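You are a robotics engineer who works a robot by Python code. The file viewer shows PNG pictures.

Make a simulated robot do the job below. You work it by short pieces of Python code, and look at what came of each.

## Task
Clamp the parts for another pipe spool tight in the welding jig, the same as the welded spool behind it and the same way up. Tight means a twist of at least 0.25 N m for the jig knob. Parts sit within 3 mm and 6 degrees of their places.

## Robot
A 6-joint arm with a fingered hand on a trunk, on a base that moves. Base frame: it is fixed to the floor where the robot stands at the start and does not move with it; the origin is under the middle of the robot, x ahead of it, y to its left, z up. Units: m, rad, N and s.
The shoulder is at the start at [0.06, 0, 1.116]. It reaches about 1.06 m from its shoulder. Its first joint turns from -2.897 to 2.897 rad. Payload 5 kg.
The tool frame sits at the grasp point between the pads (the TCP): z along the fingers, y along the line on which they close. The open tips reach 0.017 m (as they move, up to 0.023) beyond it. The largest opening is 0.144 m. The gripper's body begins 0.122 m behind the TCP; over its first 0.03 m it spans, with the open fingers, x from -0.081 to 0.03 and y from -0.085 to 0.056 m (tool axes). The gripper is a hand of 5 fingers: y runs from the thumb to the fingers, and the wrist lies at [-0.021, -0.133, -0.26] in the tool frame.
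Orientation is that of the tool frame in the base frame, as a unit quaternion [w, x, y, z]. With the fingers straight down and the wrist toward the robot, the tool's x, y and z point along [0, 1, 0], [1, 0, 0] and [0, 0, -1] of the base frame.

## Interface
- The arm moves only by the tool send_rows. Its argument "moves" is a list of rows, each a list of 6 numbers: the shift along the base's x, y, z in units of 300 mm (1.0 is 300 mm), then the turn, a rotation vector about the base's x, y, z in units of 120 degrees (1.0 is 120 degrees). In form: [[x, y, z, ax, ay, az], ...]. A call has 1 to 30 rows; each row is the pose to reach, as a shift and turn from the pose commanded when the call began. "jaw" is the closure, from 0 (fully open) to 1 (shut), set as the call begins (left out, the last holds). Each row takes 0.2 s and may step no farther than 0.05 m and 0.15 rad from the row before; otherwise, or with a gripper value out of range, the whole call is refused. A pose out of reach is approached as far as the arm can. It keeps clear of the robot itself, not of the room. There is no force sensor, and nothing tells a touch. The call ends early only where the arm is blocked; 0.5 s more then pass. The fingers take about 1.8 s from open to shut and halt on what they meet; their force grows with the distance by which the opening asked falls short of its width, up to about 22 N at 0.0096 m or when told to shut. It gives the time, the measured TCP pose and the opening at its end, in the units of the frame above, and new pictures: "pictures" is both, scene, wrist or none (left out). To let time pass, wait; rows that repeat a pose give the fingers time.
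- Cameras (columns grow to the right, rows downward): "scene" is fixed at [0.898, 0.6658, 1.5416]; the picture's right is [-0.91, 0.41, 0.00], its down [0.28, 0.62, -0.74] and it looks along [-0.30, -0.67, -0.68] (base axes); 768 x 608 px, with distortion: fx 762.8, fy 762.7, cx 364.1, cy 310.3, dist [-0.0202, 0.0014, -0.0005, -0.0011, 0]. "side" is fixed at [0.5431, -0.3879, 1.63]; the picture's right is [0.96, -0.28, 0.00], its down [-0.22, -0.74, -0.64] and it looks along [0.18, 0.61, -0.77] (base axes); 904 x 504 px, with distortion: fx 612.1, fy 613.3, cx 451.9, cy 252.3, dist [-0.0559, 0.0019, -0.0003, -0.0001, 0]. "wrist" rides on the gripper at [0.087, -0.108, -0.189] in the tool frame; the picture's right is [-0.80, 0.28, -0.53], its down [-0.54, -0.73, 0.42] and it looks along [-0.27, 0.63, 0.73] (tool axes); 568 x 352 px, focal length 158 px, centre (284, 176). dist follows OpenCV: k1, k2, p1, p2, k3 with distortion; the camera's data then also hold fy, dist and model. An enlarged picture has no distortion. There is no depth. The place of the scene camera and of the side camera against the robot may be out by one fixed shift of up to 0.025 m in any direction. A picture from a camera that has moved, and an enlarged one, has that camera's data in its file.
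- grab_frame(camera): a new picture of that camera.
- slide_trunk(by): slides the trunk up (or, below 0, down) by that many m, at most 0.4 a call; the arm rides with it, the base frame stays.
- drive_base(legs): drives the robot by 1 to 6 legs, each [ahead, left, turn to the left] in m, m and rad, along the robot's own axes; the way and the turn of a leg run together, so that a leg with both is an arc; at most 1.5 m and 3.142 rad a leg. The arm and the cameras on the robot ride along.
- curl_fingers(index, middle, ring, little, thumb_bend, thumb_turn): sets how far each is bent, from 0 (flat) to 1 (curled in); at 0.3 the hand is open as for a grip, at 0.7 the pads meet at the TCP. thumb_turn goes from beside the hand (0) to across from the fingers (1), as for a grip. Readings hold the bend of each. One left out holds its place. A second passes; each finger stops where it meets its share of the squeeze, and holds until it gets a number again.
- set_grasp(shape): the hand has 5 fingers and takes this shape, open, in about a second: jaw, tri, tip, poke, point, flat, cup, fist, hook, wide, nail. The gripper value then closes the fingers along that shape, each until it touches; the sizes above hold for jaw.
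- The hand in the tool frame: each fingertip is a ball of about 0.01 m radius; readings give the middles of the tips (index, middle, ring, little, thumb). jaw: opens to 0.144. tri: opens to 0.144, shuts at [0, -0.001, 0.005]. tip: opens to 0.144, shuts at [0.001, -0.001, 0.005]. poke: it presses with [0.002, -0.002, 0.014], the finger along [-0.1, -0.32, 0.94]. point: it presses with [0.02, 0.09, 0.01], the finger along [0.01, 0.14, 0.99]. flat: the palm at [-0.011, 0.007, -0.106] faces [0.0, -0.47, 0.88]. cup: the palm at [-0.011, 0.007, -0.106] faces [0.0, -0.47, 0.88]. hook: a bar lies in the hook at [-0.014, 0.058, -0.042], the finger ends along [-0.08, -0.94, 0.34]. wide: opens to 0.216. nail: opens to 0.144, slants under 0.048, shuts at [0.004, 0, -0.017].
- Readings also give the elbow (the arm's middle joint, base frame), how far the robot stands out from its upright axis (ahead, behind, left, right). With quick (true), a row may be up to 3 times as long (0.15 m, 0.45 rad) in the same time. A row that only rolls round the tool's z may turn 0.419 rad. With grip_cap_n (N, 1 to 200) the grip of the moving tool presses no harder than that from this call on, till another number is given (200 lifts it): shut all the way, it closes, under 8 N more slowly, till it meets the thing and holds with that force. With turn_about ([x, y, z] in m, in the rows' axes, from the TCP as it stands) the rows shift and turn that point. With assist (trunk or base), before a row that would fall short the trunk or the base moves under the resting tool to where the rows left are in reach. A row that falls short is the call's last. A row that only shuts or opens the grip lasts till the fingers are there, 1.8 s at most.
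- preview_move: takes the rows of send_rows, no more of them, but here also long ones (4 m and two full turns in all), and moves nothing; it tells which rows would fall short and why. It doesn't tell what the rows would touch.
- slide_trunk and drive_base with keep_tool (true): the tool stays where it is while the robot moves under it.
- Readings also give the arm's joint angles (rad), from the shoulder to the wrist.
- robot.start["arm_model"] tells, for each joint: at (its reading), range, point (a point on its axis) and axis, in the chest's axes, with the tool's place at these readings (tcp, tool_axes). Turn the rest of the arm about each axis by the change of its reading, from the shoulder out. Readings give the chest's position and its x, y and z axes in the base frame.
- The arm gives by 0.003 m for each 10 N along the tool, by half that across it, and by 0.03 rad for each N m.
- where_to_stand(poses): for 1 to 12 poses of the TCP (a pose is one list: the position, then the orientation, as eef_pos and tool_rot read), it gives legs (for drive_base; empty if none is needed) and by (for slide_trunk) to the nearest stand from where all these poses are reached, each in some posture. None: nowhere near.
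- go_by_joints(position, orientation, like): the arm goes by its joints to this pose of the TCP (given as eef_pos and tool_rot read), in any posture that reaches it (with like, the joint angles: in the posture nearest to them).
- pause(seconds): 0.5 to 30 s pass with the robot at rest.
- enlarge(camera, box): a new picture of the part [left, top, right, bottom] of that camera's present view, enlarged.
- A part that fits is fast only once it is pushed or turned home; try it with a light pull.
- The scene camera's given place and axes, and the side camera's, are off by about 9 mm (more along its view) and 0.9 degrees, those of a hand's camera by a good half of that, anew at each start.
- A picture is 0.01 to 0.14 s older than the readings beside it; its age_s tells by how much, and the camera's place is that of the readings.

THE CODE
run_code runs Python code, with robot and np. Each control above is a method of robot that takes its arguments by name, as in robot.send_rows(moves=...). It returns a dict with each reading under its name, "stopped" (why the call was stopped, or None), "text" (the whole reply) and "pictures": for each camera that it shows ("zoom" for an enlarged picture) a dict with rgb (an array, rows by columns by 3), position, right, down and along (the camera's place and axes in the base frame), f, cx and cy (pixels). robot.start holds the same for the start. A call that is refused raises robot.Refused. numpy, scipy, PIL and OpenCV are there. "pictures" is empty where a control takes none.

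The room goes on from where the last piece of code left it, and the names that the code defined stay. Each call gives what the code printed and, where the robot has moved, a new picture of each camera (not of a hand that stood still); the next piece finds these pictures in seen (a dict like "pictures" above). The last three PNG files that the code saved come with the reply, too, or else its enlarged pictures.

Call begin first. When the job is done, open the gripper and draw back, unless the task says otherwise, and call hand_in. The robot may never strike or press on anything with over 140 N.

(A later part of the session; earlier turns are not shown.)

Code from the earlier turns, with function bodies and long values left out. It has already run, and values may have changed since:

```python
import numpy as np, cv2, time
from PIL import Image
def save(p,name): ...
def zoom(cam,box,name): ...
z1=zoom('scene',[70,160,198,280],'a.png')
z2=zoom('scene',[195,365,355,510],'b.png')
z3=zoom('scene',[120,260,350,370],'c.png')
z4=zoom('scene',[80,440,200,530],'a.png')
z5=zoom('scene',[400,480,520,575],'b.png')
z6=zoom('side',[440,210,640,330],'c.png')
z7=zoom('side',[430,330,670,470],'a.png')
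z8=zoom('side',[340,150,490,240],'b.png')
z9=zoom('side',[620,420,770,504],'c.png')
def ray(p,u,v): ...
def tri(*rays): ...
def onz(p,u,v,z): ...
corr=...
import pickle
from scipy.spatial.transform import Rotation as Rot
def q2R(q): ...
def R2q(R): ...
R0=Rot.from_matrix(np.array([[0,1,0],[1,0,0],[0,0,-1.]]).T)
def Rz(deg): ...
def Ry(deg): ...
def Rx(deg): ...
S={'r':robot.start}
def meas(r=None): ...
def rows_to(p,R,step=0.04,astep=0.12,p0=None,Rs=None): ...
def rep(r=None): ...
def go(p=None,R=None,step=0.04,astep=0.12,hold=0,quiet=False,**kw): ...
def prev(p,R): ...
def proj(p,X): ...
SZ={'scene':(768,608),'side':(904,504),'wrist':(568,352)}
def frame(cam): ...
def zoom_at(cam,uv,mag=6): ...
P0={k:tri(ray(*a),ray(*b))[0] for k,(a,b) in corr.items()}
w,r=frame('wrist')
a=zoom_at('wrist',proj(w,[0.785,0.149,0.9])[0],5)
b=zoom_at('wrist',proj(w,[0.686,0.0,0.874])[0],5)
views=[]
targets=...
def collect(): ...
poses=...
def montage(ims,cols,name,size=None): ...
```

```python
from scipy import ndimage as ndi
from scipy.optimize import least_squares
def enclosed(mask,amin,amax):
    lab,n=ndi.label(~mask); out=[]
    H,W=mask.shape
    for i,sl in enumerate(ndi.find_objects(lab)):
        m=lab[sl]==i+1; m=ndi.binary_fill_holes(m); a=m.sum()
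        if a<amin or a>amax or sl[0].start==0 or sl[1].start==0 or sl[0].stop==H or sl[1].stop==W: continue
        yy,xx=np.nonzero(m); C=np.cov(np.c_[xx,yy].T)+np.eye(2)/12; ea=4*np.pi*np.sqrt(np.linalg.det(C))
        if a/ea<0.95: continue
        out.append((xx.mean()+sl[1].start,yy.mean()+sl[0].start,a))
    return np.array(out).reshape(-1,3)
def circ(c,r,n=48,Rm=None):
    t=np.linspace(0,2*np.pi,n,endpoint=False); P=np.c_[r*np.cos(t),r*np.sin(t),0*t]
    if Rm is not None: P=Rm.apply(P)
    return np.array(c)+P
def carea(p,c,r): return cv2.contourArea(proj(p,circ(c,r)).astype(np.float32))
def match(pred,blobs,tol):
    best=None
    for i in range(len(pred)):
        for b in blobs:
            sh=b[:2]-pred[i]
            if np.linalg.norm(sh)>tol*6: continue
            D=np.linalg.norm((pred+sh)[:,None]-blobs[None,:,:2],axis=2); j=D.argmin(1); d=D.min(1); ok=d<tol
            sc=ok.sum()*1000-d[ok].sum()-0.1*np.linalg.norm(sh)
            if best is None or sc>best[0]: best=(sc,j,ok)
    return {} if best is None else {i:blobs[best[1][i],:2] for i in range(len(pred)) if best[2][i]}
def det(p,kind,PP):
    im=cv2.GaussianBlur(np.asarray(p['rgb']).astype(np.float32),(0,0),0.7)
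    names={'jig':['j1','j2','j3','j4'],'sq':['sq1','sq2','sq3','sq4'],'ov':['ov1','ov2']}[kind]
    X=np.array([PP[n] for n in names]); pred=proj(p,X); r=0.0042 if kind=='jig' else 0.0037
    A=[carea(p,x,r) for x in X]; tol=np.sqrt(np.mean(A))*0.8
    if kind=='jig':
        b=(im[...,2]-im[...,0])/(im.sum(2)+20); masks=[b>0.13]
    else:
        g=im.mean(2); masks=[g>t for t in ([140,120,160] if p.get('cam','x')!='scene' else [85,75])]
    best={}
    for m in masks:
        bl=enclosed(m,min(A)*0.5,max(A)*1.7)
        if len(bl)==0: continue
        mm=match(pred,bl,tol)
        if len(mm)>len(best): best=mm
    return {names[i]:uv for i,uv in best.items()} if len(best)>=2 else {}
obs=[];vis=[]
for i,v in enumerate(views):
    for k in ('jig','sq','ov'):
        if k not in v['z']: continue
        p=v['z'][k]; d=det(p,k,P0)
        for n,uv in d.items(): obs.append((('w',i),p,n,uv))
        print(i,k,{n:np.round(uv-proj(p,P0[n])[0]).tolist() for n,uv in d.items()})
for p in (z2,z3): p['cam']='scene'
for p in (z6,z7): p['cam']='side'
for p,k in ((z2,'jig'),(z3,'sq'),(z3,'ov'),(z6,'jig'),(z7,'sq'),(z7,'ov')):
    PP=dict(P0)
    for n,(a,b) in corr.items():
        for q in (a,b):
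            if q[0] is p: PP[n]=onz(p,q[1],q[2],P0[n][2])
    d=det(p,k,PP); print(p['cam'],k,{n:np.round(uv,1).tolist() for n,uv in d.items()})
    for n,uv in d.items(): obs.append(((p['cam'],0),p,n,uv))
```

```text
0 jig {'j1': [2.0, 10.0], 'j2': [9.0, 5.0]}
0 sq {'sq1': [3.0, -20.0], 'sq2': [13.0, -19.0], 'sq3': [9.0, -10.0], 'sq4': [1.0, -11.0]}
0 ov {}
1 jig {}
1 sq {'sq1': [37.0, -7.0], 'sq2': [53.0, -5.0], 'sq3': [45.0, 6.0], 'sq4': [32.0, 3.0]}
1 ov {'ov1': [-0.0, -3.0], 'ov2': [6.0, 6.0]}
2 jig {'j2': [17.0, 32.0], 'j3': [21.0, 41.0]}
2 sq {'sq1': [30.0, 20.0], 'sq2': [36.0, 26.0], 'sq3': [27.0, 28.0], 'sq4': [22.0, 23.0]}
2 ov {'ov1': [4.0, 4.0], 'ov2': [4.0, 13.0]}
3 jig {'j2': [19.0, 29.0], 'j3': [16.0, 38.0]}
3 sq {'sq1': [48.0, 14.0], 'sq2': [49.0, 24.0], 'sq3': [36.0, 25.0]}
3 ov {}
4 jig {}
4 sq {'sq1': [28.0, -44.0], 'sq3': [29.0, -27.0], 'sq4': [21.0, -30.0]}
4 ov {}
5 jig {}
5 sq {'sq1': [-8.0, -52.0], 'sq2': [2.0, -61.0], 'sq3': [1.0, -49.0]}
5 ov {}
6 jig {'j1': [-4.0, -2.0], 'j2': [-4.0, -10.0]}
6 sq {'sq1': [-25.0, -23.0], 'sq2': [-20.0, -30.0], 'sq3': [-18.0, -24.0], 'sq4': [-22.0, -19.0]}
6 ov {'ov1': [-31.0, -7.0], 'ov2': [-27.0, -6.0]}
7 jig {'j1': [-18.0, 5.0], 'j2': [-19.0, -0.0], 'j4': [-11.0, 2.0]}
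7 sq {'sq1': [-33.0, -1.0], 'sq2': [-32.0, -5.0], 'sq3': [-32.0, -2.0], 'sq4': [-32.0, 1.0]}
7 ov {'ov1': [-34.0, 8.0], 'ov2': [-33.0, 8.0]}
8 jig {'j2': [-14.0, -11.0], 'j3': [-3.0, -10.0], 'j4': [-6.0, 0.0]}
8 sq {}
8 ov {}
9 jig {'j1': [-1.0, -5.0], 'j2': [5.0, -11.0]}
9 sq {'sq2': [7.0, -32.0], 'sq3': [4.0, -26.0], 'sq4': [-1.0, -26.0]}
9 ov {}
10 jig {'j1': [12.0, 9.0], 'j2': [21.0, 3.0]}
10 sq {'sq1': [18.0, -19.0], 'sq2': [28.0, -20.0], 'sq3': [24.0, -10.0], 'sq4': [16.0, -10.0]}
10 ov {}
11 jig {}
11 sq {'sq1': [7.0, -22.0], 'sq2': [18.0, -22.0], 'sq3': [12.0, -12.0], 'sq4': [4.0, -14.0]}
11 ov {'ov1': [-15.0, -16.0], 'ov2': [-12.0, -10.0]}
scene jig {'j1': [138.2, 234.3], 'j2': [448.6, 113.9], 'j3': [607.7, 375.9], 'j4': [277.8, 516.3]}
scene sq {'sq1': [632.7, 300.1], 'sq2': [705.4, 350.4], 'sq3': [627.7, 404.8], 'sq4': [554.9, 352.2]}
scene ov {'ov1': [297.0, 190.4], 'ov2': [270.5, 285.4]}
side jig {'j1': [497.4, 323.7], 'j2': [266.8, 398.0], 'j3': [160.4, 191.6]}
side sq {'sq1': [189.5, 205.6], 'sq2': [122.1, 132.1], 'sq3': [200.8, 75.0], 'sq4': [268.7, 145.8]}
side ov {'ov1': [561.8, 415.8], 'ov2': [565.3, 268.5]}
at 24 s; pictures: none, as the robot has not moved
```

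```python
CAL={'wrist':np.zeros(6),'scene':np.zeros(6),'side':np.zeros(6)}
def fix(p,c=None,extra=None):
    c=CAL[p['cam']] if c is None else c
    if extra is not None: c=c+extra
    M=np.c_[p['right'],p['down'],p['along']]; U,_,Vt=np.linalg.svd(M); M=U@Vt
    M2=M@Rot.from_rotvec(c[:3]).as_matrix()
    q=dict(p); q['position']=np.array(p['position'])+M@c[3:]; q['right'],q['down'],q['along']=M2.T; return q
def BA(obs,P):
    names=sorted({o[2] for o in obs}); vs=sorted({o[0][1] for o in obs if o[0][0]=='w'})
    x0=np.r_[CAL['wrist'],CAL['scene'],CAL['side'],np.zeros(6*len(vs)),np.concatenate([P[n] for n in names])]
    def un(x):
        return {'wrist':x[:6],'scene':x[6:12],'side':x[12:18]},{v:x[18+6*i:24+6*i] for i,v in enumerate(vs)},{n:x[18+6*len(vs)+3*i:21+6*len(vs)+3*i] for i,n in enumerate(names)}
    def res(x):
        C,E,PP=un(x); r=[]; cache={}
        for (c,i),p,n,uv in obs:
            if id(p) not in cache: cache[id(p)]=fix(p,C[p['cam']],E[i] if c=='w' else None)
            r+=list((proj(cache[id(p)],PP[n])[0]-uv)/0.5)
        r+=list(C['wrist']/np.r_[[0.01]*3,[0.006]*3])
        for c in('scene','side'): r+=list(C[c]/np.r_[[0.016]*3,[0.02]*3])
        for e in E.values(): r+=list(e/np.r_[[0.0015]*3,[0.0004]*3])
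        return np.array(r)
    s=least_squares(res,x0,loss='soft_l1',x_scale=0.001); C,E,PP=un(s.x)
    r=res(s.x)[:2*len(obs)]*0.5; print('rms px',np.sqrt(np.mean(r**2)),'max',abs(r).max(),len(obs))
    cov=np.linalg.inv(s.jac.T@s.jac); sd=np.sqrt(np.diag(cov))
    return C,E,PP,un(sd),r
fixobs=[o for o in obs if o[0][0]!='w']
P=dict(P0)
for it in range(2):
    C,E,PP,sd,r=BA(obs,P); CAL.update(C); P.update(PP)
    if it==1: break
    obs=list(fixobs)
    for i,v in enumerate(views):
        for k in ('jig','sq','ov'):
            if k in v['z']:
                p=v['z'][k]
                for n,uv in det(fix(p),k,P).items(): obs.append((('w',i),p,n,uv))
for c in C: print(c,np.rad2deg(C[c][:3]),C[c][3:]*1000,'sd',sd[0][c][3:]*1000)
for n in PP: print(n,PP[n],sd[2][n]*1000)
for i in E: print(i,np.round(np.rad2deg(E[i][:3]),2),np.round(E[i][3:]*1000,2))
```

```text
rms px 0.125208299209629 max 0.8703149383402149 87
rms px 0.12377571742579452 max 0.9083044959175197 107
wrist [0.2033 0.2425 0.0155] [-1.7412 -3.9435 -9.42  ] sd [1.0213 0.7818 1.2429]
scene [-0.1186 -0.5954 -0.6333] [-10.7608  11.0837  -8.3066] sd [2.4021 2.6565 2.4836]
side [-0.2189 -0.2518  0.0188] [6.8681 4.4439 4.8874] sd [3.2952 2.8904 2.4053]
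j1 [0.8484 0.1019 0.8612] [0.4608 0.4703 1.4132]
j2 [0.7568 0.0944 0.8612] [0.4363 0.4639 1.3549]
j3 [0.7486 0.196  0.8611] [0.5509 0.5904 1.4205]
j4 [0.8402 0.2034 0.8611] [0.5672 0.5888 1.4652]
ov1 [ 0.7922 -0.144   0.8581] [0.6126 0.6211 1.3945]
ov2 [ 0.8168 -0.0916  0.8581] [0.5374 0.537  1.3831]
sq1 [ 0.6882 -0.027   0.8581] [0.5091 0.5095 1.3084]
sq2 [0.6723 0.0108 0.8581] [0.5114 0.5168 1.3007]
sq3 [0.71   0.0267 0.858 ] [0.4606 0.4736 1.3118]
sq4 [ 0.7259 -0.0111  0.858 ] [0.4618 0.4684 1.3174]
0 [-0.03 -0.06  0.08] [-0.37  0.06  0.17]
1 [ 0.07 -0.02 -0.04] [ 0.1  -0.02 -0.07]
2 [0.02 0.01 0.  ] [-0.08 -0.27 -0.01]
3 [0.05 0.01 0.02] [ 0.03 -0.14 -0.5 ]
4 [-0.01  0.03 -0.06] [0.08 0.11 0.18]
5 [ 0.01 -0.04  0.02] [-0.14 -0.01  0.03]
6 [-0.04 -0.03 -0.03] [-0.04  0.12 -0.09]
7 [0.01 0.01 0.01] [ 0.02 -0.11 -0.2 ]
8 [-0.02 -0.02 -0.  ] [-0.06  0.07  0.04]
9 [-0.03  0.03 -0.02] [0.08 0.1  0.16]
10 [-0.04  0.04 -0.01] [ 0.12  0.13 -0.12]
11 [0.01 0.04 0.02] [ 0.16 -0.09  0.24]
at 24 s; pictures: none, as the robot has not moved
```

```python
for p in (z1,z4,z5): p['cam']='scene'
for p in (z8,z9): p['cam']='side'
for k,(a,b) in corr.items():
    X,e=tri(ray(fix(a[0]),*a[1:]),ray(fix(b[0]),*b[1:]));print(k,X,np.round(e,4))
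    if k not in P or k in('stud','pin','mand','knob','long','short','sam'): P[k]=X
pickle.dump((CAL,P),open('cal.pkl','wb'))
def draw(p,curves,name=None,scale=1,col=(255,0,0)):
    im=np.ascontiguousarray(np.asarray(p['rgb']).astype(np.uint8)); q=fix(p)
    if scale!=1: im=cv2.resize(im,None,fx=scale,fy=scale,interpolation=cv2.INTER_CUBIC)
    for c in curves:
        uv=(proj(q,c)+0.5)*scale-0.5
        for u in uv:
            if np.all(np.abs(u)<5000): cv2.circle(im,(int(u[0]*16),int(u[1]*16)),10,col,-1,cv2.LINE_AA,4)
    if name: Image.fromarray(im).save(name)
    return im
def edgefit(pics,model,x0,search=(6,3,2),verbose=True,scale=None,minmag=3,prior=None):
    # model(x,cam)-> list of (points Nx3, tangents Nx3, polarity)
    x=np.array(x0,float); Q=[fix(p) for p in pics]
    G=[cv2.GaussianBlur(np.asarray(p['rgb']).astype(np.float32),(0,0),0.8) for p in pics]
    for s in search:
        data=[]
        for q,g in zip(Q,G):
            Pn,T,vis=model(x,q); uv=proj(q,Pn); t=proj(q,Pn+T*1e-4)-uv; t/=np.linalg.norm(t,axis=1)[:,None]+1e-12; n=np.c_[t[:,1],-t[:,0]]
            ss=np.arange(-s-1,s+1.01,0.25); xy=uv[:,None]+n[:,None]*ss[None,:,None]
            I=cv2.remap(g,xy[...,0].astype(np.float32),xy[...,1].astype(np.float32),cv2.INTER_LINEAR,borderMode=cv2.BORDER_REPLICATE)
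            D=np.linalg.norm(I[:,4:]-I[:,:-4],axis=2); sc=ss[2:-2]; j=D.argmax(1); m=D.max(1)
            ok=vis&(m>minmag)&(j>0)&(j<len(sc)-1)&(uv[:,0]>3)&(uv[:,1]>3)&(uv[:,0]<g.shape[1]-3)&(uv[:,1]<g.shape[0]-3)
            data.append((ok,uv+n*sc[j][:,None],n))
        def res(y):
            r=[((proj(q,model(y,q)[0])-e)*n).sum(1)[ok] for q,(ok,e,n) in zip(Q,data)]
            if prior is not None: r.append(prior(y))
            return np.concatenate(r)
        so=least_squares(res,x,loss='cauchy',f_scale=max(0.5,s/4),x_scale=0.001 if scale is None else scale); x=so.x
    r=res(x)
    if verbose: print('  fit n',len(r),'med',np.round(np.median(abs(r)),2),'inl',np.round(np.mean(abs(r)<1),2))
    return x
def C_(c,r,n=48,Rm=None,half=None,q=None):
    Pn=circ(c,r,n,Rm); ax=np.array([0,0,1.]) if Rm is None else Rm.apply([0,0,1.]); T=np.cross(ax,Pn-c); T/=np.linalg.norm(T,axis=1)[:,None]
    vis=np.ones(n,bool)
    if half: vis=(((Pn-c)*(q['position']-Pn)).sum(1)*half>0)
    return Pn,T,vis
def cat(*L): return tuple(np.concatenate([l[i] for l in L]) for i in range(3))
def sil(c,r,z0,z1,q,n=16,Rm=None):
    ax=np.array([0,0,1.]) if Rm is None else Rm.apply([0,0,1.])
    d=q['position']-np.array(c); d=d-ax*(d@ax); D=np.linalg.norm(d); d/=D; e=np.cross(ax,d); a=r/D; L=[]
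    for s in(1,-1):
        L.append(np.array(c)+r*(d*a+s*e*np.sqrt(1-a*a))+np.linspace(z0,z1,n)[:,None]*ax)
    return np.concatenate(L),np.tile(ax,(2*n,1)),np.ones(2*n,bool)
sqc=np.mean([P['sq%d'%i] for i in(1,2,3,4)],0); ovc=(P['ov1']+P['ov2'])/2
print('sq',sqc,[np.linalg.norm(P['sq%d'%i]-sqc) for i in(1,2,3,4)],[np.rad2deg(np.arctan2(*(P['sq%d'%i]-sqc)[1::-1])) for i in(1,2,3,4)])
print('ov',ovc,np.linalg.norm(P['ov1']-ovc),np.rad2deg(np.arctan2(*(P['ov2']-ovc)[1::-1])))
x=edgefit([z3,z7],lambda x,q:cat(C_(x[:3],x[3]),*[C_(P['sq%d'%i],x[4],24) for i in(1,2,3,4)]),np.r_[sqc,0.0145,0.004]);print('sq bore',x)
x=edgefit([z3,z7],lambda x,q:cat(C_(x[:3],x[3]),*[C_(P['ov%d'%i],x[4],24) for i in(1,2)]),np.r_[ovc,0.0145,0.004]);print('ov bore',x)
x=edgefit([z2,z6],lambda x,q:sil([x[0],x[1],0],x[2],0.865,0.93,q),np.r_[P['mand'][:2],0.014]);print('mandrel',x); MAND=x[:2]
x=edgefit([z2,z6],lambda x,q:sil([x[0],x[1],0],x[2],0.865,0.93,q),np.r_[P['pin'][:2],0.003]);print('pin',x); PIN=x[:2]
print(np.linalg.norm(PIN-MAND),np.rad2deg(np.arctan2(*(PIN-MAND)[::-1])))
for nm,pics,h in(('long',[z5,z8],0.06),('short',[z3,z7],0.044)):
    x=edgefit(pics,lambda x,q:cat(sil([x[0],x[1],0],x[2],x[3]+.002,x[4]-.002,q),C_(np.r_[x[:2],x[3]],x[2],half=1,q=q),C_(np.r_[x[:2],x[4]],x[5],half=1,q=q)),np.r_[P[nm][:2],0.018,P[nm][2]-h,P[nm][2],0.0148],search=(10,5,2));print(nm,x)
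```

```text
sq1 [ 0.6882 -0.0271  0.858 ] [0.0002 0.0002]
sq2 [0.6722 0.011  0.8578] [0. 0.]
sq3 [0.71   0.0267 0.858 ] [0.0001 0.0001]
sq4 [ 0.726  -0.0111  0.8577] [0.0001 0.0001]
ov1 [ 0.7922 -0.1441  0.8583] [0. 0.]
ov2 [ 0.8167 -0.0913  0.858 ] [0. 0.]
j1 [0.8482 0.1019 0.8611] [0. 0.]
j2 [0.7568 0.0945 0.8617] [0.0001 0.0001]
j3 [0.7487 0.196  0.8614] [0.0002 0.0002]
j4 [0.8401 0.2034 0.8611] [0.0003 0.0003]
stud [0.7983 0.1487 0.9487] [0. 0.]
pin [0.8206 0.1301 0.9376] [0.0003 0.0003]
mand [0.7985 0.1487 0.9369] [0.0004 0.0004]
knob [0.9473 0.1572 0.8708] [0. 0.]
long [0.6695 0.3411 0.9072] [0.0002 0.0002]
short [ 0.8885 -0.0686  0.8875] [0.0002 0.0002]
sam [ 0.8533 -0.2548  0.928 ] [0.0001 0.0001]
sq [ 0.6991 -0.0002  0.8581] [np.float64(0.028977317465213745), np.float64(0.02895385263689724), np.float64(0.02897073066285848), np.float64(0.02896322107836053)] [np.float64(-112.17530304374999), np.float64(157.74394063799187), np.float64(67.84330142482277), np.float64(-22.24297934605186)]
ov [ 0.8045 -0.1178  0.8581] 0.028952881157991855 64.83744135558489
  fit n 288 med 0.24 inl 0.99
sq bore [ 0.6991 -0.0002  0.858   0.0134  0.0036]
  fit n 192 med 0.24 inl 1.0
ov bore [ 0.8045 -0.1178  0.8581  0.0134  0.0036]
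code10:47: RuntimeWarning: invalid value encountered in sqrt
  L.append(np.array(c)+r*(d*a+s*e*np.sqrt(1-a*a))+np.linspace(z0,z1,n)[:,None]*ax)
  fit n 63 med 0.23 inl 0.92
mandrel [0.7984 0.1487 0.0129]
  fit n 60 med 0.21 inl 1.0
pin [0.8205 0.13   0.003 ]
0.028894585934196672 -40.12524875434279
  fit n 147 med 0.24 inl 0.96
long [0.6694 0.3411 0.0168 0.8482 0.9078 0.0141]
  fit n 156 med 0.19 inl 0.97
short [ 0.8886 -0.0682  0.0168  0.8483  0.888   0.014 ]
at 24 s; pictures: none, as the robot has not moved
```

```python
go([0.70,0.0,1.0],Rz(22.8)*R0); go([0.70,0.0,0.94])
S['r']=robot.set_grasp(shape='tri'); print(S['r']['text'])
for j in (0.3,0.45,0.6,0.7,0.8):
    r=go(jaw=j,quiet=True,hold=3); print(j,r['width'],r['bend'],r['fingertips'])
r=go(jaw=0.55,hold=3); print(r['width'],r['fingertips'])
def look(cam,X,mag=6):
    if cam=='wrist': f,_=frame('wrist')
    else: f=dict(robot.start['pictures'][cam])
    f['cam']=cam
    p=zoom_at(cam,proj(fix(f),X)[0],mag); p['tcp']=meas(); return p
def tips(r=None):
    r=r or S['r']; p,R=meas(r); return p+R.apply(np.array(r['fingertips']))
def ball(c,r,p):
    d=fix(p)['position']-c; d/=np.linalg.norm(d); return circ(c,r,32,Rot.align_vectors([d],[[0,0,1]])[0])
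for cam,nm,mag in(('scene','a.png',4),('side','b.png',5),('wrist','c.png',3)):
    p=look(cam,meas()[0]+[0,0,0.01],mag); draw(p,[ball(t,0.01,p) for t in tips()],nm)
```

```text
t 25.3 pos [ 0.699  -0.0014  0.9992] err mm [-1.  -1.4 -0.8] rot err deg [ 0.   -0.    0.04] w 0.144 stop None
t 26.6 pos [ 0.7008 -0.0025  0.9398] err mm [ 0.8 -2.5 -0.2] rot err deg [ 0.16  0.03 -0.05] w 0.144 stop None
time_s: 27.5
eef_pos: [0.7007, -0.0026, 0.9401]
tool_rot: [0.0, 0.554, 0.833, 0.002]
width: 0.1423
shape: tri
bend: [0.31, 0.3, 0.92, 0.93, 0.31, 0.97]
fingertips: [[0.0122, 0.0809, 0.005], [-0.0128, 0.082, 0.0059], [-0.0354, -0.0116, -0.0707], [-0.052, -0.0133, -0.0796], [0.0003, -0.0829, 0.0035]]
joint angles: [0.138, 0.424, 0.0, 1.808, 0.649, 0.524, -1.304]
elbow: [0.238, -0.0255, 1.425]
trunk travel left (down, up): [-0.525, 0.065]
robot x, y, heading: [-0.0007, -0.0017, -0.005]
stands out: [0.81, 0.319, 0.319, 0.319]
chest position: [0.0021, 0.0002, 1.1159]
chest axes: [[1.0, 0.0, -0.0012], [0.0, 1.0, -0.0003], [0.0012, 0.0003, 1.0]]
0.3 0.1002 [0.42, 0.42, 0.95, 0.96, 0.43, 0.99] [[0.0125, 0.061, 0.0058], [-0.0131, 0.0605, 0.0053], [-0.0351, -0.0095, -0.0791], [-0.0514, -0.012, -0.0873], [0.0002, -0.0607, 0.0043]]
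0.45 0.0784 [0.48, 0.48, 0.95, 0.96, 0.48, 1.0] [[0.0124, 0.0492, 0.0058], [-0.011, 0.0486, 0.0066], [-0.0352, -0.0102, -0.0777], [-0.052, -0.0119, -0.0878], [0.0009, -0.051, 0.0042]]
0.6 0.0567 [0.54, 0.54, 0.95, 0.96, 0.55, 1.0] [[0.0121, 0.0396, 0.0065], [-0.0118, 0.0391, 0.0052], [-0.0351, -0.0099, -0.0793], [-0.052, -0.0119, -0.0878], [0.0, -0.0403, 0.0049]]
0.7 0.0419 [0.58, 0.58, 0.95, 0.96, 0.58, 1.0] [[0.0127, 0.0327, 0.0057], [-0.0121, 0.0321, 0.0068], [-0.0361, -0.0095, -0.0785], [-0.052, -0.0119, -0.0878], [-0.0001, -0.033, 0.0033]]
0.8 0.0288 [0.62, 0.62, 0.95, 0.96, 0.62, 1.0] [[0.0123, 0.0235, 0.0065], [-0.0112, 0.0238, 0.0062], [-0.0357, -0.0102, -0.0786], [-0.0525, -0.0115, -0.0869], [0.0003, -0.0259, 0.004]]
t 36.7 pos [ 0.7008 -0.0025  0.9399] err mm [ 0.8 -2.5 -0.1] rot err deg [ 0.19 -0.13 -0.05] w 0.0638 stop None
0.0638 [[0.0118, 0.0421, 0.0068], [-0.0123, 0.0438, 0.0054], [-0.0357, -0.0102, -0.0786], [-0.0525, -0.0115, -0.0869], [0.0002, -0.0442, 0.0039]]
at 37 s; pictures: scene, wrist, side, a.png, b.png, c.png
```

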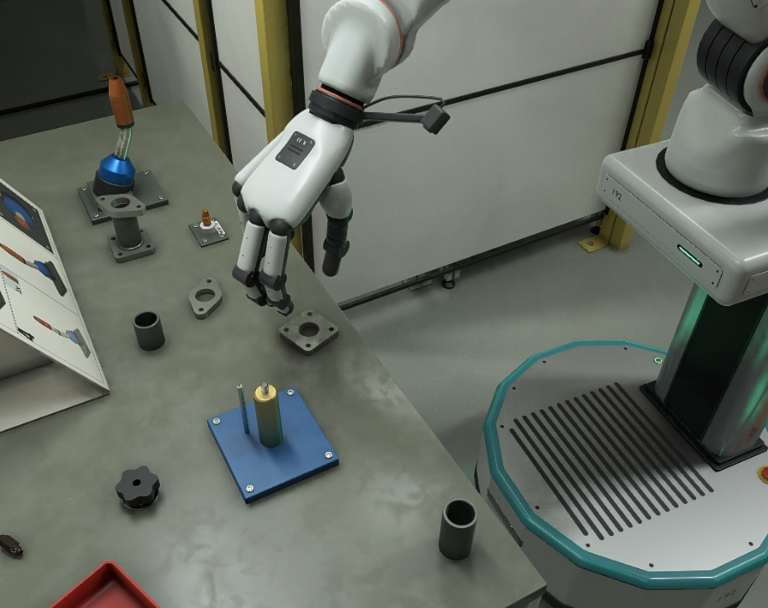

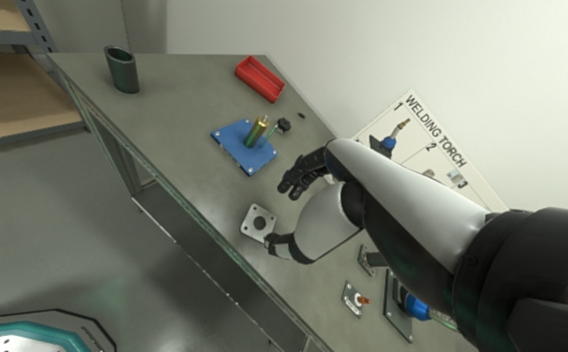

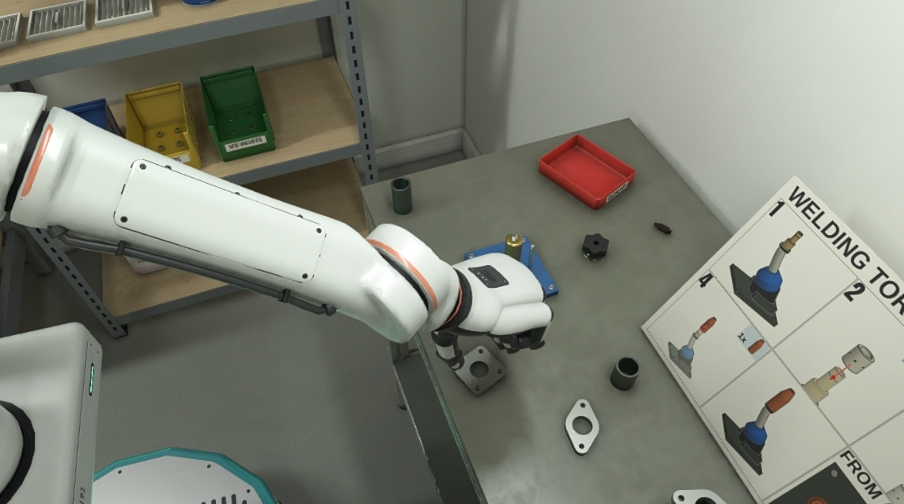

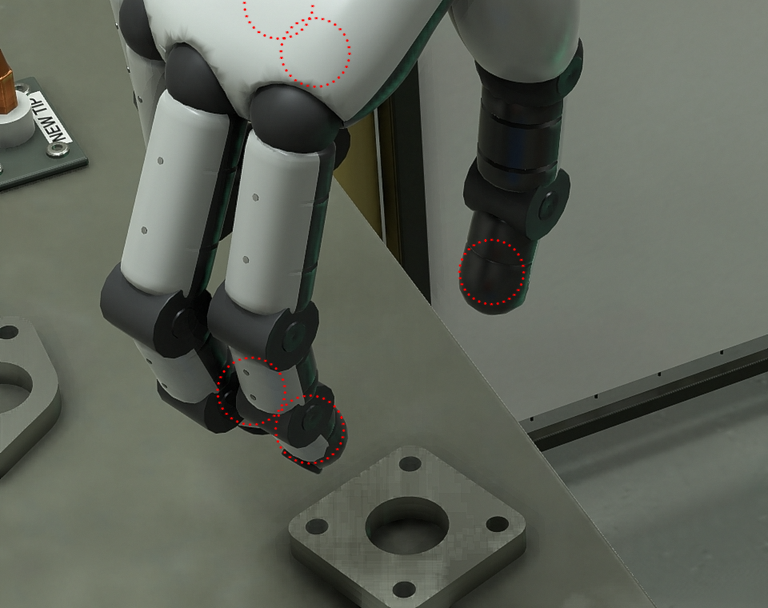

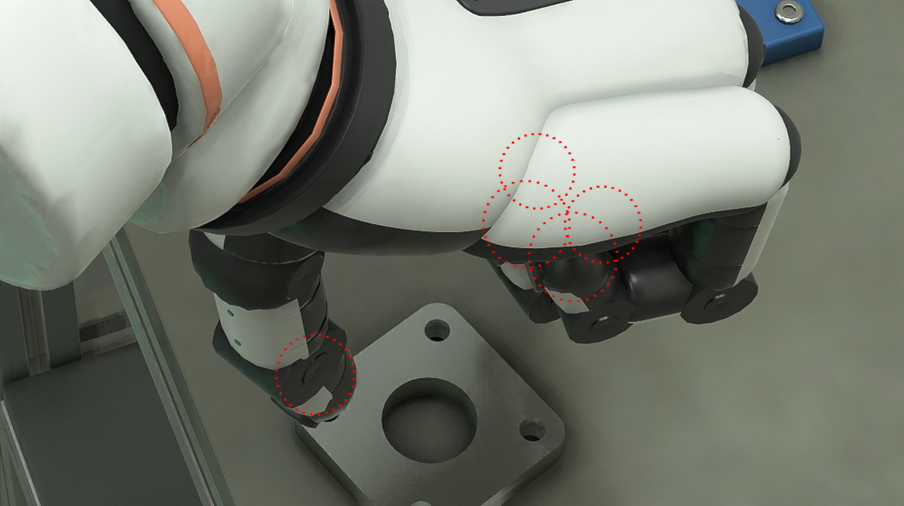

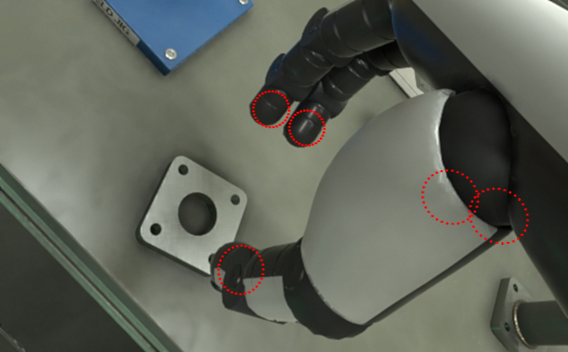

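```python
def servo(p,R=None,tol=0.0003,n=4,quiet=False,axes=(1,1,1),**kw):
    p=np.array(p,float)
    for i in range(n):
        pm,Rm=meas(); e=(p-pm)*np.array(axes); er=(R*Rm.inv()) if R is not None else Rot.identity()
        if np.linalg.norm(e)<tol and er.magnitude()<0.004: break
        r=go(S['p']+e,er*S['R'],hold=2,quiet=True,**kw)
        if r['stopped']: break
    pm,Rm=meas()
    if not quiet: print('servo',pm,'err',np.round((pm-p)*1000,1),np.round(np.rad2deg((Rm*R.inv()).as_rotvec()),2) if R is not None else '')
def rsq(c,a,rc,Rm,n=10):
    Pn=[];T=[]
    for k in range(4):
        Rk=Rz(90*k)
        for s in np.linspace(-(a-rc),a-rc,n): Pn.append(Rk.apply([a,s,0]));T.append(Rk.apply([0,1,0]))
        for t in np.deg2rad([22,45,68]): Pn.append(Rk.apply([a-rc+rc*np.cos(t),a-rc+rc*np.sin(t),0]));T.append(Rk.apply([-np.sin(t),np.cos(t),0]))
    return c+Rm.apply(np.array(Pn)),Rm.apply(np.array(T)),np.ones(len(Pn),bool)
x=edgefit([z7],lambda x,q:rsq(sqc,x[0],x[1],Rz(22.8)),[0.0285,0.007]);print('half side, corner r',x); SQA,SQR=x
Rg=Rz(22.8)*R0
pg=np.r_[sqc[:2],0]-Rg.apply([0.003,-0.0005,0])
go(jaw=0.48,hold=2)
servo([pg[0],pg[1],0.885],Rg)
for z in (0.875,0.871,0.869,0.868,0.867,0.866):
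    r=go(S['p']+[0,0,z-(zprev if z!=0.875 else 0.885)],hold=1,quiet=True); zprev=z
    print(z,meas()[0],np.round((meas()[0]-S['p'])*1000,1),np.round(np.rad2deg((meas()[1]*Rg.inv()).as_rotvec()),2),r['width'],tips()[[0,1,4],2])
for cam,nm,mag in(('scene','a.png',6),('side','b.png',6),('wrist','c.png',3)):
    p=look(cam,sqc,mag); draw(p,[ball(t,0.01,p) for t in tips()[[0,1,4]]],nm)
```

```text
fit n 52 med 0.12 inl 1.0
half side, corner r [0.029  0.0073]
t 37.9 pos [ 0.7008 -0.0025  0.9399] err mm [ 0.8 -2.5 -0.1] rot err deg [ 0.16  0.03 -0.05] w 0.0727 stop None
servo [ 0.6992 -0.0026  0.885 ] err [-1.5  0.1  0. ] [0.16 0.45 0.04]
0.875 [ 0.6991 -0.0028  0.8757] [-0.3  0.3  0.3] [-0.    0.41 -0.05] 0.0725 [0.8696 0.8696 0.8725]
0.871 [ 0.7006 -0.0031  0.8713] [ 1.2 -0.  -0.1] [ 0.16  0.45 -0.05] 0.0725 [0.8653 0.8652 0.8681]
0.869 [ 0.6997 -0.0045  0.8703] [ 0.3 -1.4  0.9] [0.19 0.29 0.04] 0.0725 [0.8644 0.8644 0.867 ]
0.868 [ 0.6992 -0.0034  0.8684] [-0.2 -0.3  0. ] [0.19 0.29 0.04] 0.0725 [0.8625 0.8625 0.8651]
0.867 [ 0.6987 -0.0025  0.8678] [-0.7  0.6  0.4] [0.19 0.29 0.04] 0.0725 [0.8619 0.8619 0.8645]
0.866 [ 0.6989 -0.0041  0.8673] [-0.5 -1.   0.9] [ 0.19  0.29 -0.05] 0.073 [0.8614 0.8617 0.864 ]
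at 45 s; pictures: scene, wrist, side, a.png, b.png, c.png
```

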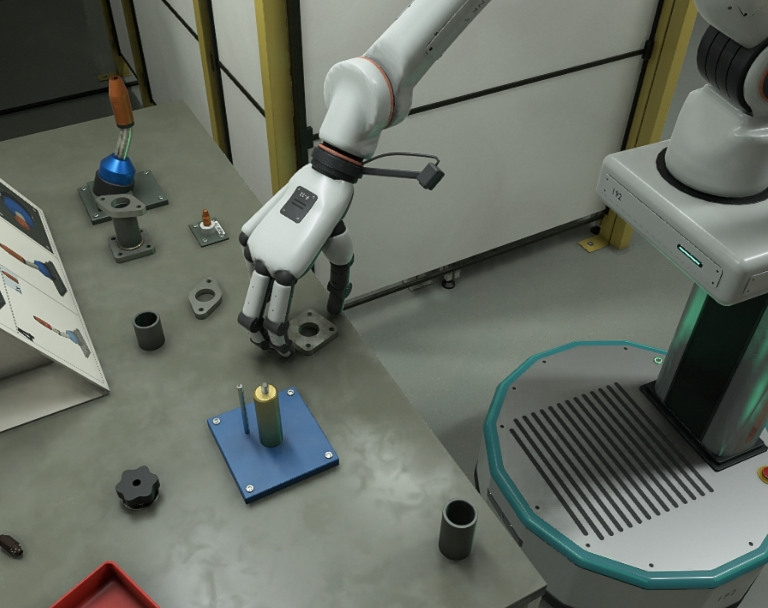

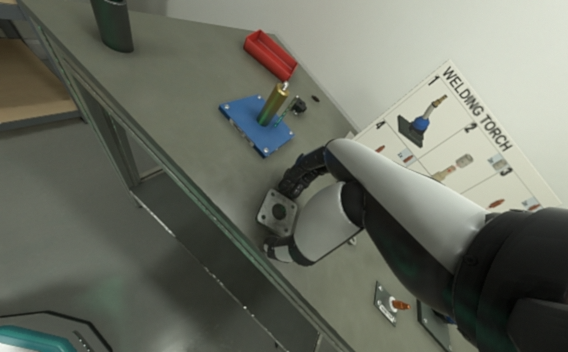

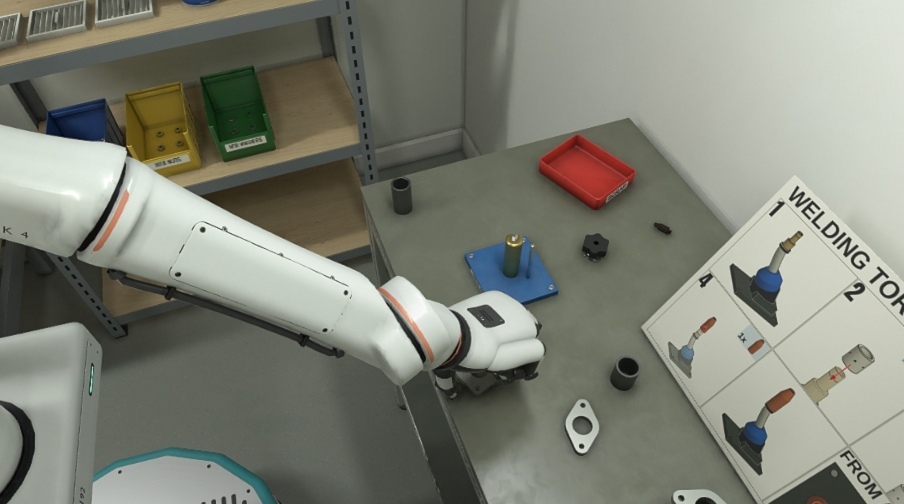

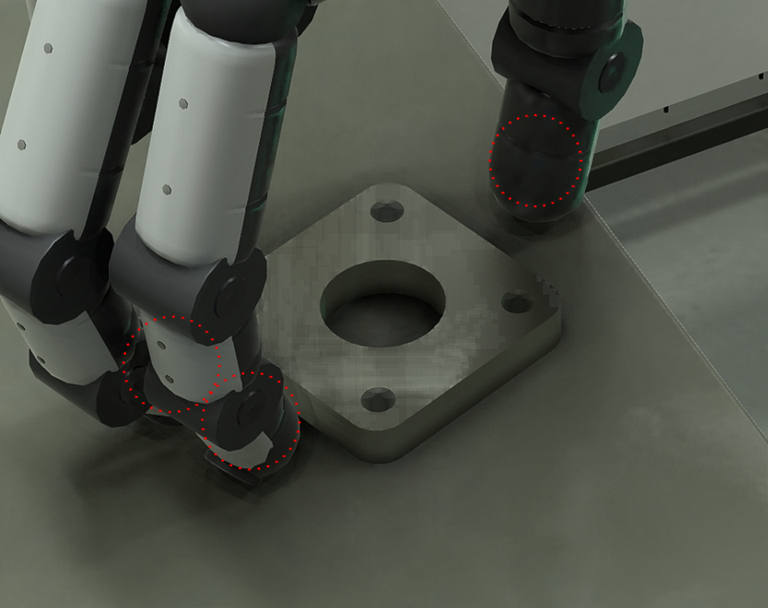

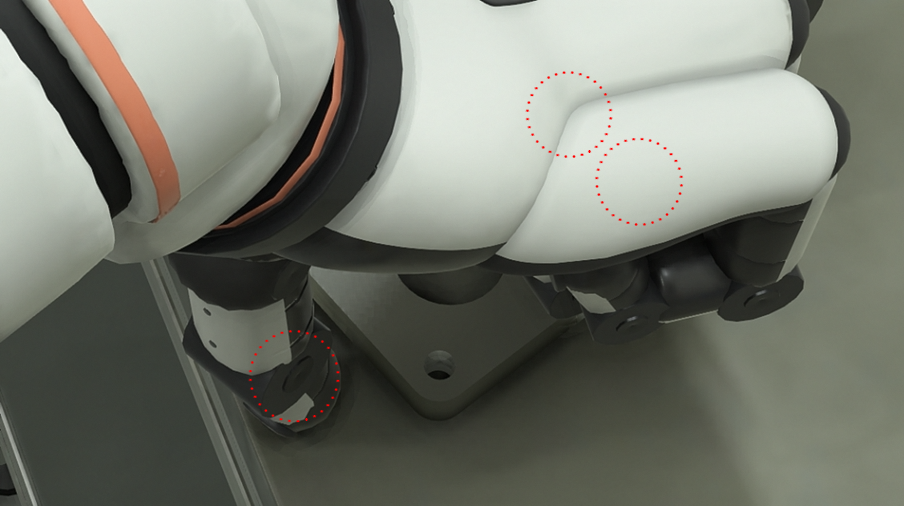

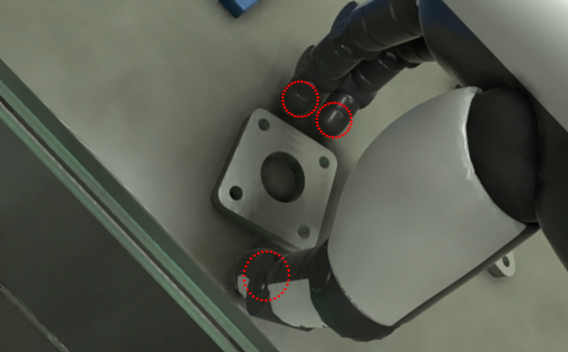

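```python
def gray(p): return cv2.GaussianBlur(np.asarray(p['rgb']).astype(np.float32).mean(2),(0,0),1.0)
def track(p0,p1,uv,h=22,s=30):
    a,b=gray(p0),gray(p1); u,v=int(uv[0]),int(uv[1])
    T=a[v-h:v+h,u-h:u+h]; y0,x0=max(0,v-h-s),max(0,u-h-s); W=b[y0:v+h+s,x0:u+h+s]
    M=cv2.matchTemplate(W,T,cv2.TM_CCOEFF_NORMED); j,i=np.unravel_index(M.argmax(),M.shape)
    def sub(a,b,c): return 0.5*(a-c)/(a-2*b+c)
    di=sub(*M[j,i-1:i+2]) if 0<i<M.shape[1]-1 else 0; dj=sub(*M[j-1:j+2,i]) if 0<j<M.shape[0]-1 else 0
    return np.round([x0+i+di-(u-h),y0+j+dj-(v-h),M.max()],2)
tilt=Rot.from_rotvec(Rz(22.8).apply([0,1,0])*np.deg2rad(-1.8))
go(S['p']+[0,0,0.002],tilt*S['R'],hold=2)
ref=look('scene',sqc); save(ref,'a.png'); 
for k in range(6):
    go(S['p']+[0,0,-0.001],hold=2,quiet=True); p=look('scene',sqc)
    print(k,S['p'][2].round(4),meas()[0],'idx',track(ref,p,(250,400)),'thumb',track(ref,p,(600,70)),'knuckle',track(ref,p,(225,290)),S['r']['width'],S['r']['fingertips'][0],S['r']['fingertips'][4])
save(p,'b.png')
```

```text
t 45.4 pos [ 0.6983 -0.004   0.8677] err mm [-1.1 -0.9 -0.7] rot err deg [ 0.    0.23 -0.04] w 0.0742 stop None
0 0.8674 [ 0.6988 -0.0038  0.8676] idx [-1.71  1.98  0.99] thumb [0.26 0.19 0.99] knuckle [-1.83  2.35  1.  ] 0.0747 [0.0123, 0.047, 0.0058] [0.0, -0.0491, 0.0042]
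1 0.8664 [ 0.6984 -0.004   0.8672] idx [-0.04  1.99  1.  ] thumb [ 1.61 -1.14  0.99] knuckle [-0.09  2.07  1.  ] 0.0747 [0.0123, 0.047, 0.0058] [0.0, -0.0491, 0.0042]
2 0.8654 [ 0.6986 -0.0041  0.8673] idx [-2.01  2.79  0.99] thumb [-0.09 -0.05  1.  ] knuckle [-2.91  4.01  1.  ] 0.075 [0.0123, 0.047, 0.0058] [0.0001, -0.048, 0.0038]
3 0.8644 [ 0.6991 -0.0039  0.8673] idx [-5.39  3.99  0.99] thumb [-2.32  0.62  0.98] knuckle [-6.95  5.18  1.  ] 0.0753 [0.0123, 0.047, 0.0058] [0.0003, -0.0493, 0.0042]
4 0.8634 [ 0.6989 -0.0039  0.8671] idx [-5.04  4.94  0.99] thumb [-1.95  0.77  0.99] knuckle [-7.11  6.56  0.99] 0.075 [0.0123, 0.047, 0.0058] [0.0003, -0.0493, 0.0042]
5 0.8624 [ 0.6986 -0.004   0.8675] idx [-4.04  3.34  0.98] thumb [-4.53  3.13  0.98] knuckle [-6.44  4.58  0.99] 0.0749 [0.0123, 0.047, 0.0058] [-0.001, -0.0485, 0.0054]
at 50 s; pictures: scene, wrist, side, a.png, b.png
```

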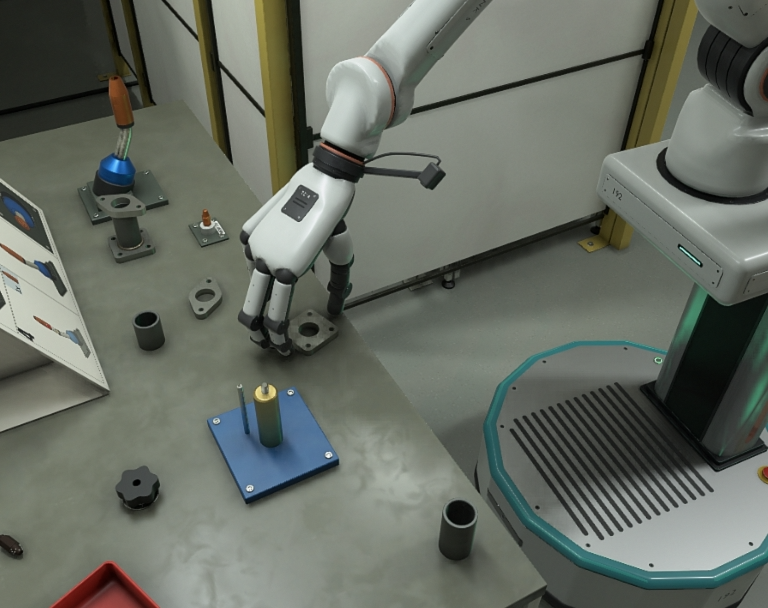

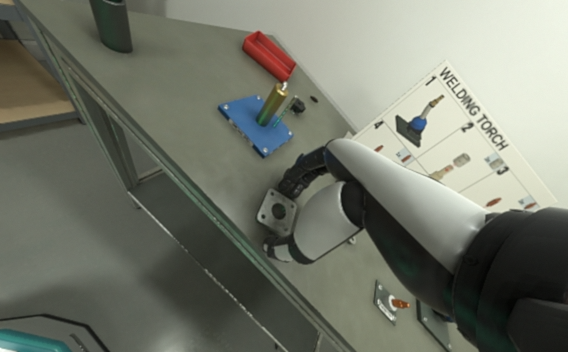

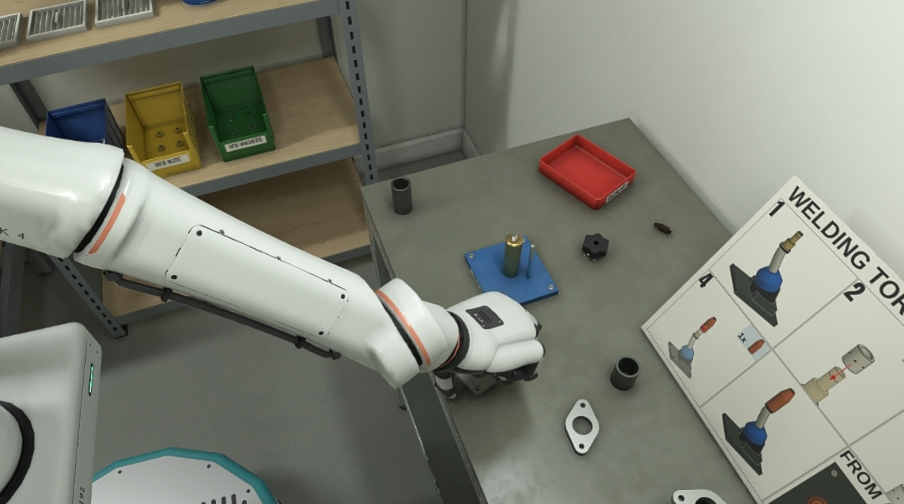

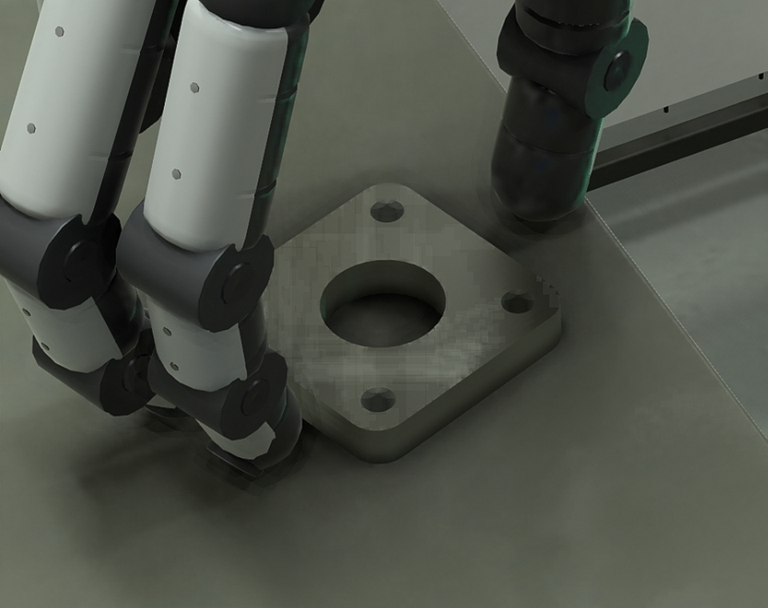

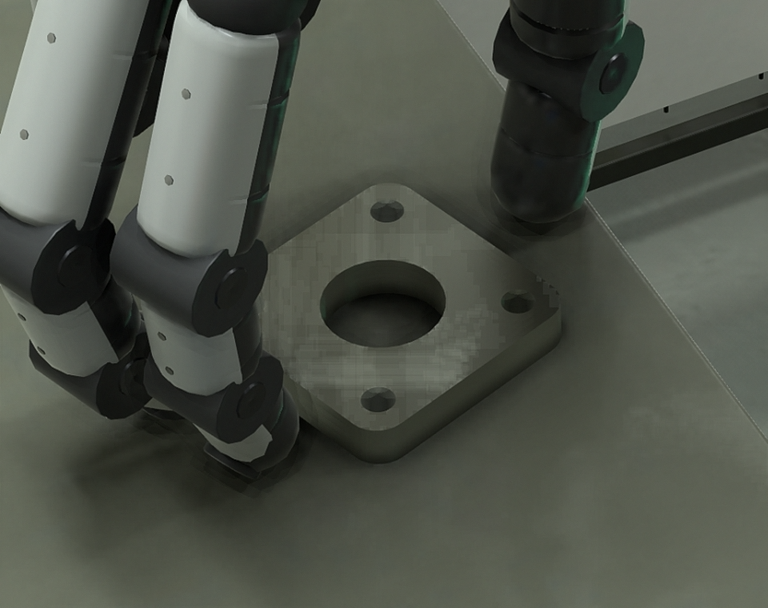

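```python
go([S['p'][0]+0.001,S['p'][1]+0.0005,0.8676],Rot.from_rotvec(Rz(22.8).apply([0,1,0])*np.deg2rad(0.4))*S['R'],hold=2)
go(jaw=0.55,hold=3,grip_cap_n=14)
p=look('scene',sqc); save(p,'a.png')
r=go(jaw=1.0,hold=6,grip_cap_n=14); print(r['fingertips'],r['bend'])
p=look('scene',sqc); save(p,'b.png')
p=look('wrist',sqc,4); save(p,'c.png')
```

```text
t 50.7 pos [ 0.7003 -0.0037  0.8676] err mm [-0.1 -1.1  0. ] rot err deg [ 0.03  0.5  -0.14] w 0.0762 stop None
t 52.3 pos [ 0.7009 -0.0041  0.868 ] err mm [ 0.5 -1.5  0.4] rot err deg [ 0.09  0.18 -0.14] w 0.0641 stop None
t 54.7 pos [ 0.701  -0.0044  0.8683] err mm [ 0.6 -1.8  0.7] rot err deg [ 0.06 -0.08 -0.14] w 0.0515 stop None
[[0.0122, 0.0353, 0.0065], [-0.0124, 0.0353, 0.0053], [-0.0368, -0.0077, -0.0889], [-0.0515, -0.0097, -0.0976], [-0.0003, -0.0387, 0.0039]] [0.56, 0.56, 1.0, 1.0, 0.55, 1.0]
at 55 s; pictures: scene, wrist, side, a.png, b.png, c.png
```

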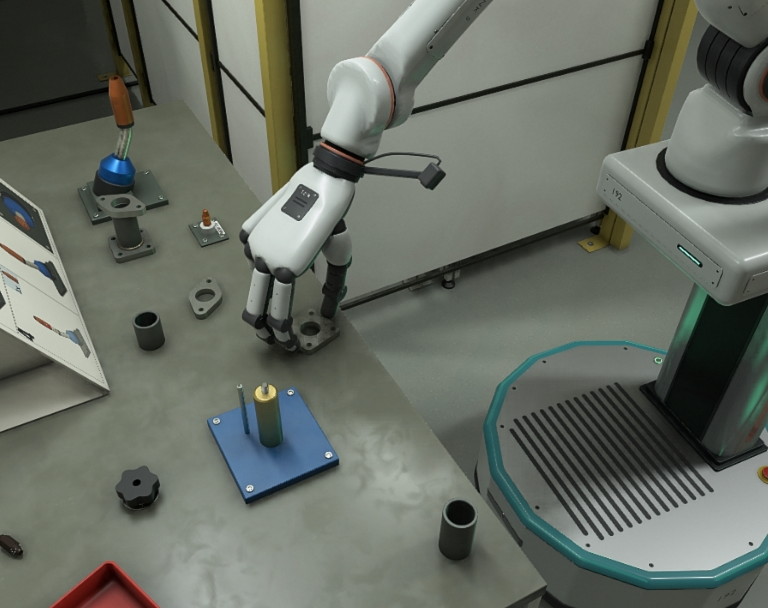

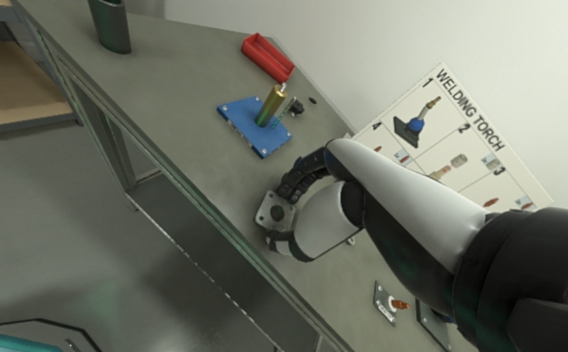

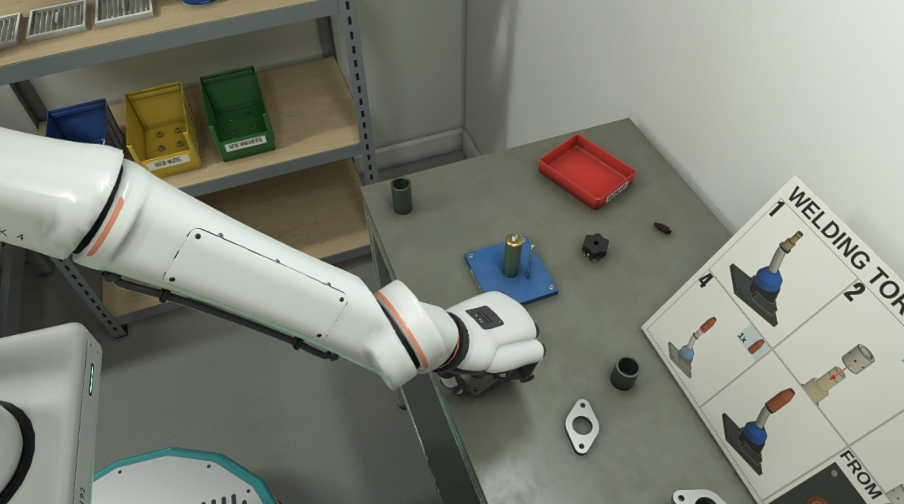

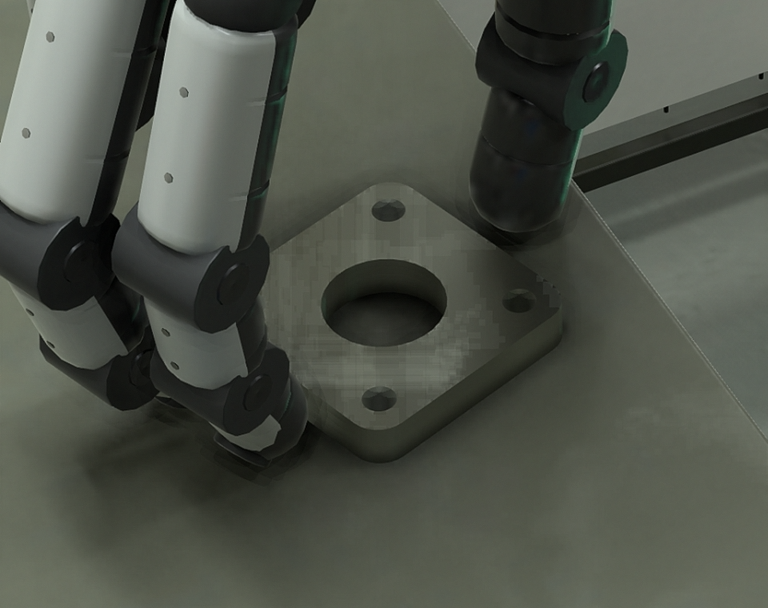

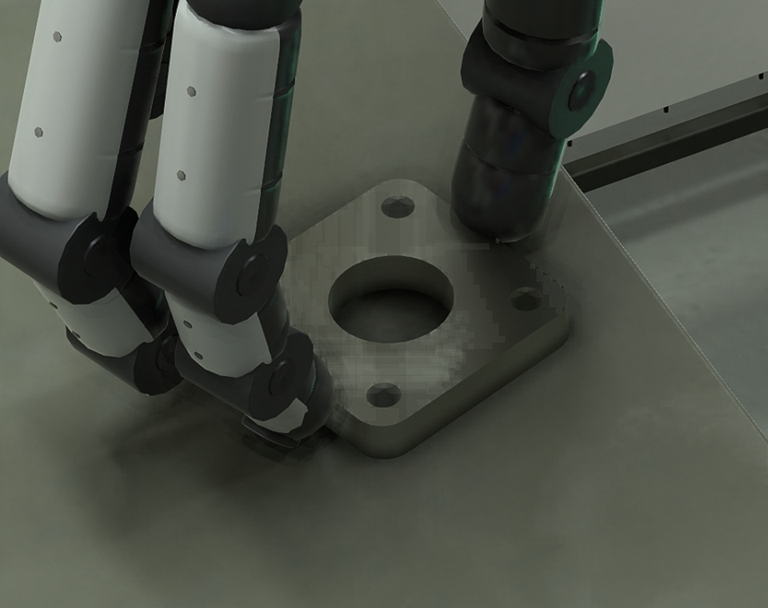

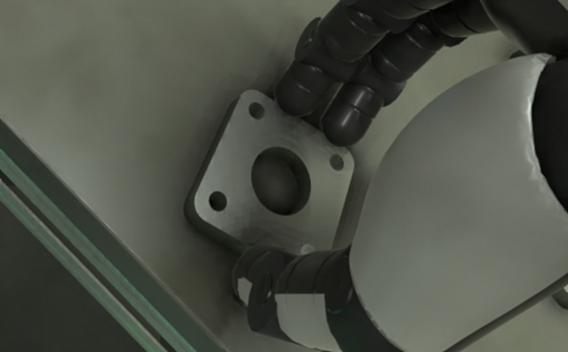

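```python
r=go(S['p']+[0,0,0.008],step=0.003,hold=3); print(r['fingertips'])
p=look('scene',sqc); save(p,'a.png')
p=look('wrist',sqc,4); save(p,'b.png')
```

```text
t 57.1 pos [ 0.7012 -0.0027  0.8759] err mm [ 0.8 -0.1  0.3] rot err deg [ 0.13  0.02 -0.3 ] w 0.0414 stop None
[[0.0115, 0.027, 0.0059], [-0.0118, 0.0314, 0.005], [-0.0362, -0.0063, -0.0929], [-0.0519, -0.0078, -0.1], [0.0006, -0.0288, 0.0027]]
at 57 s; pictures: scene, wrist, side, a.png, b.png
```

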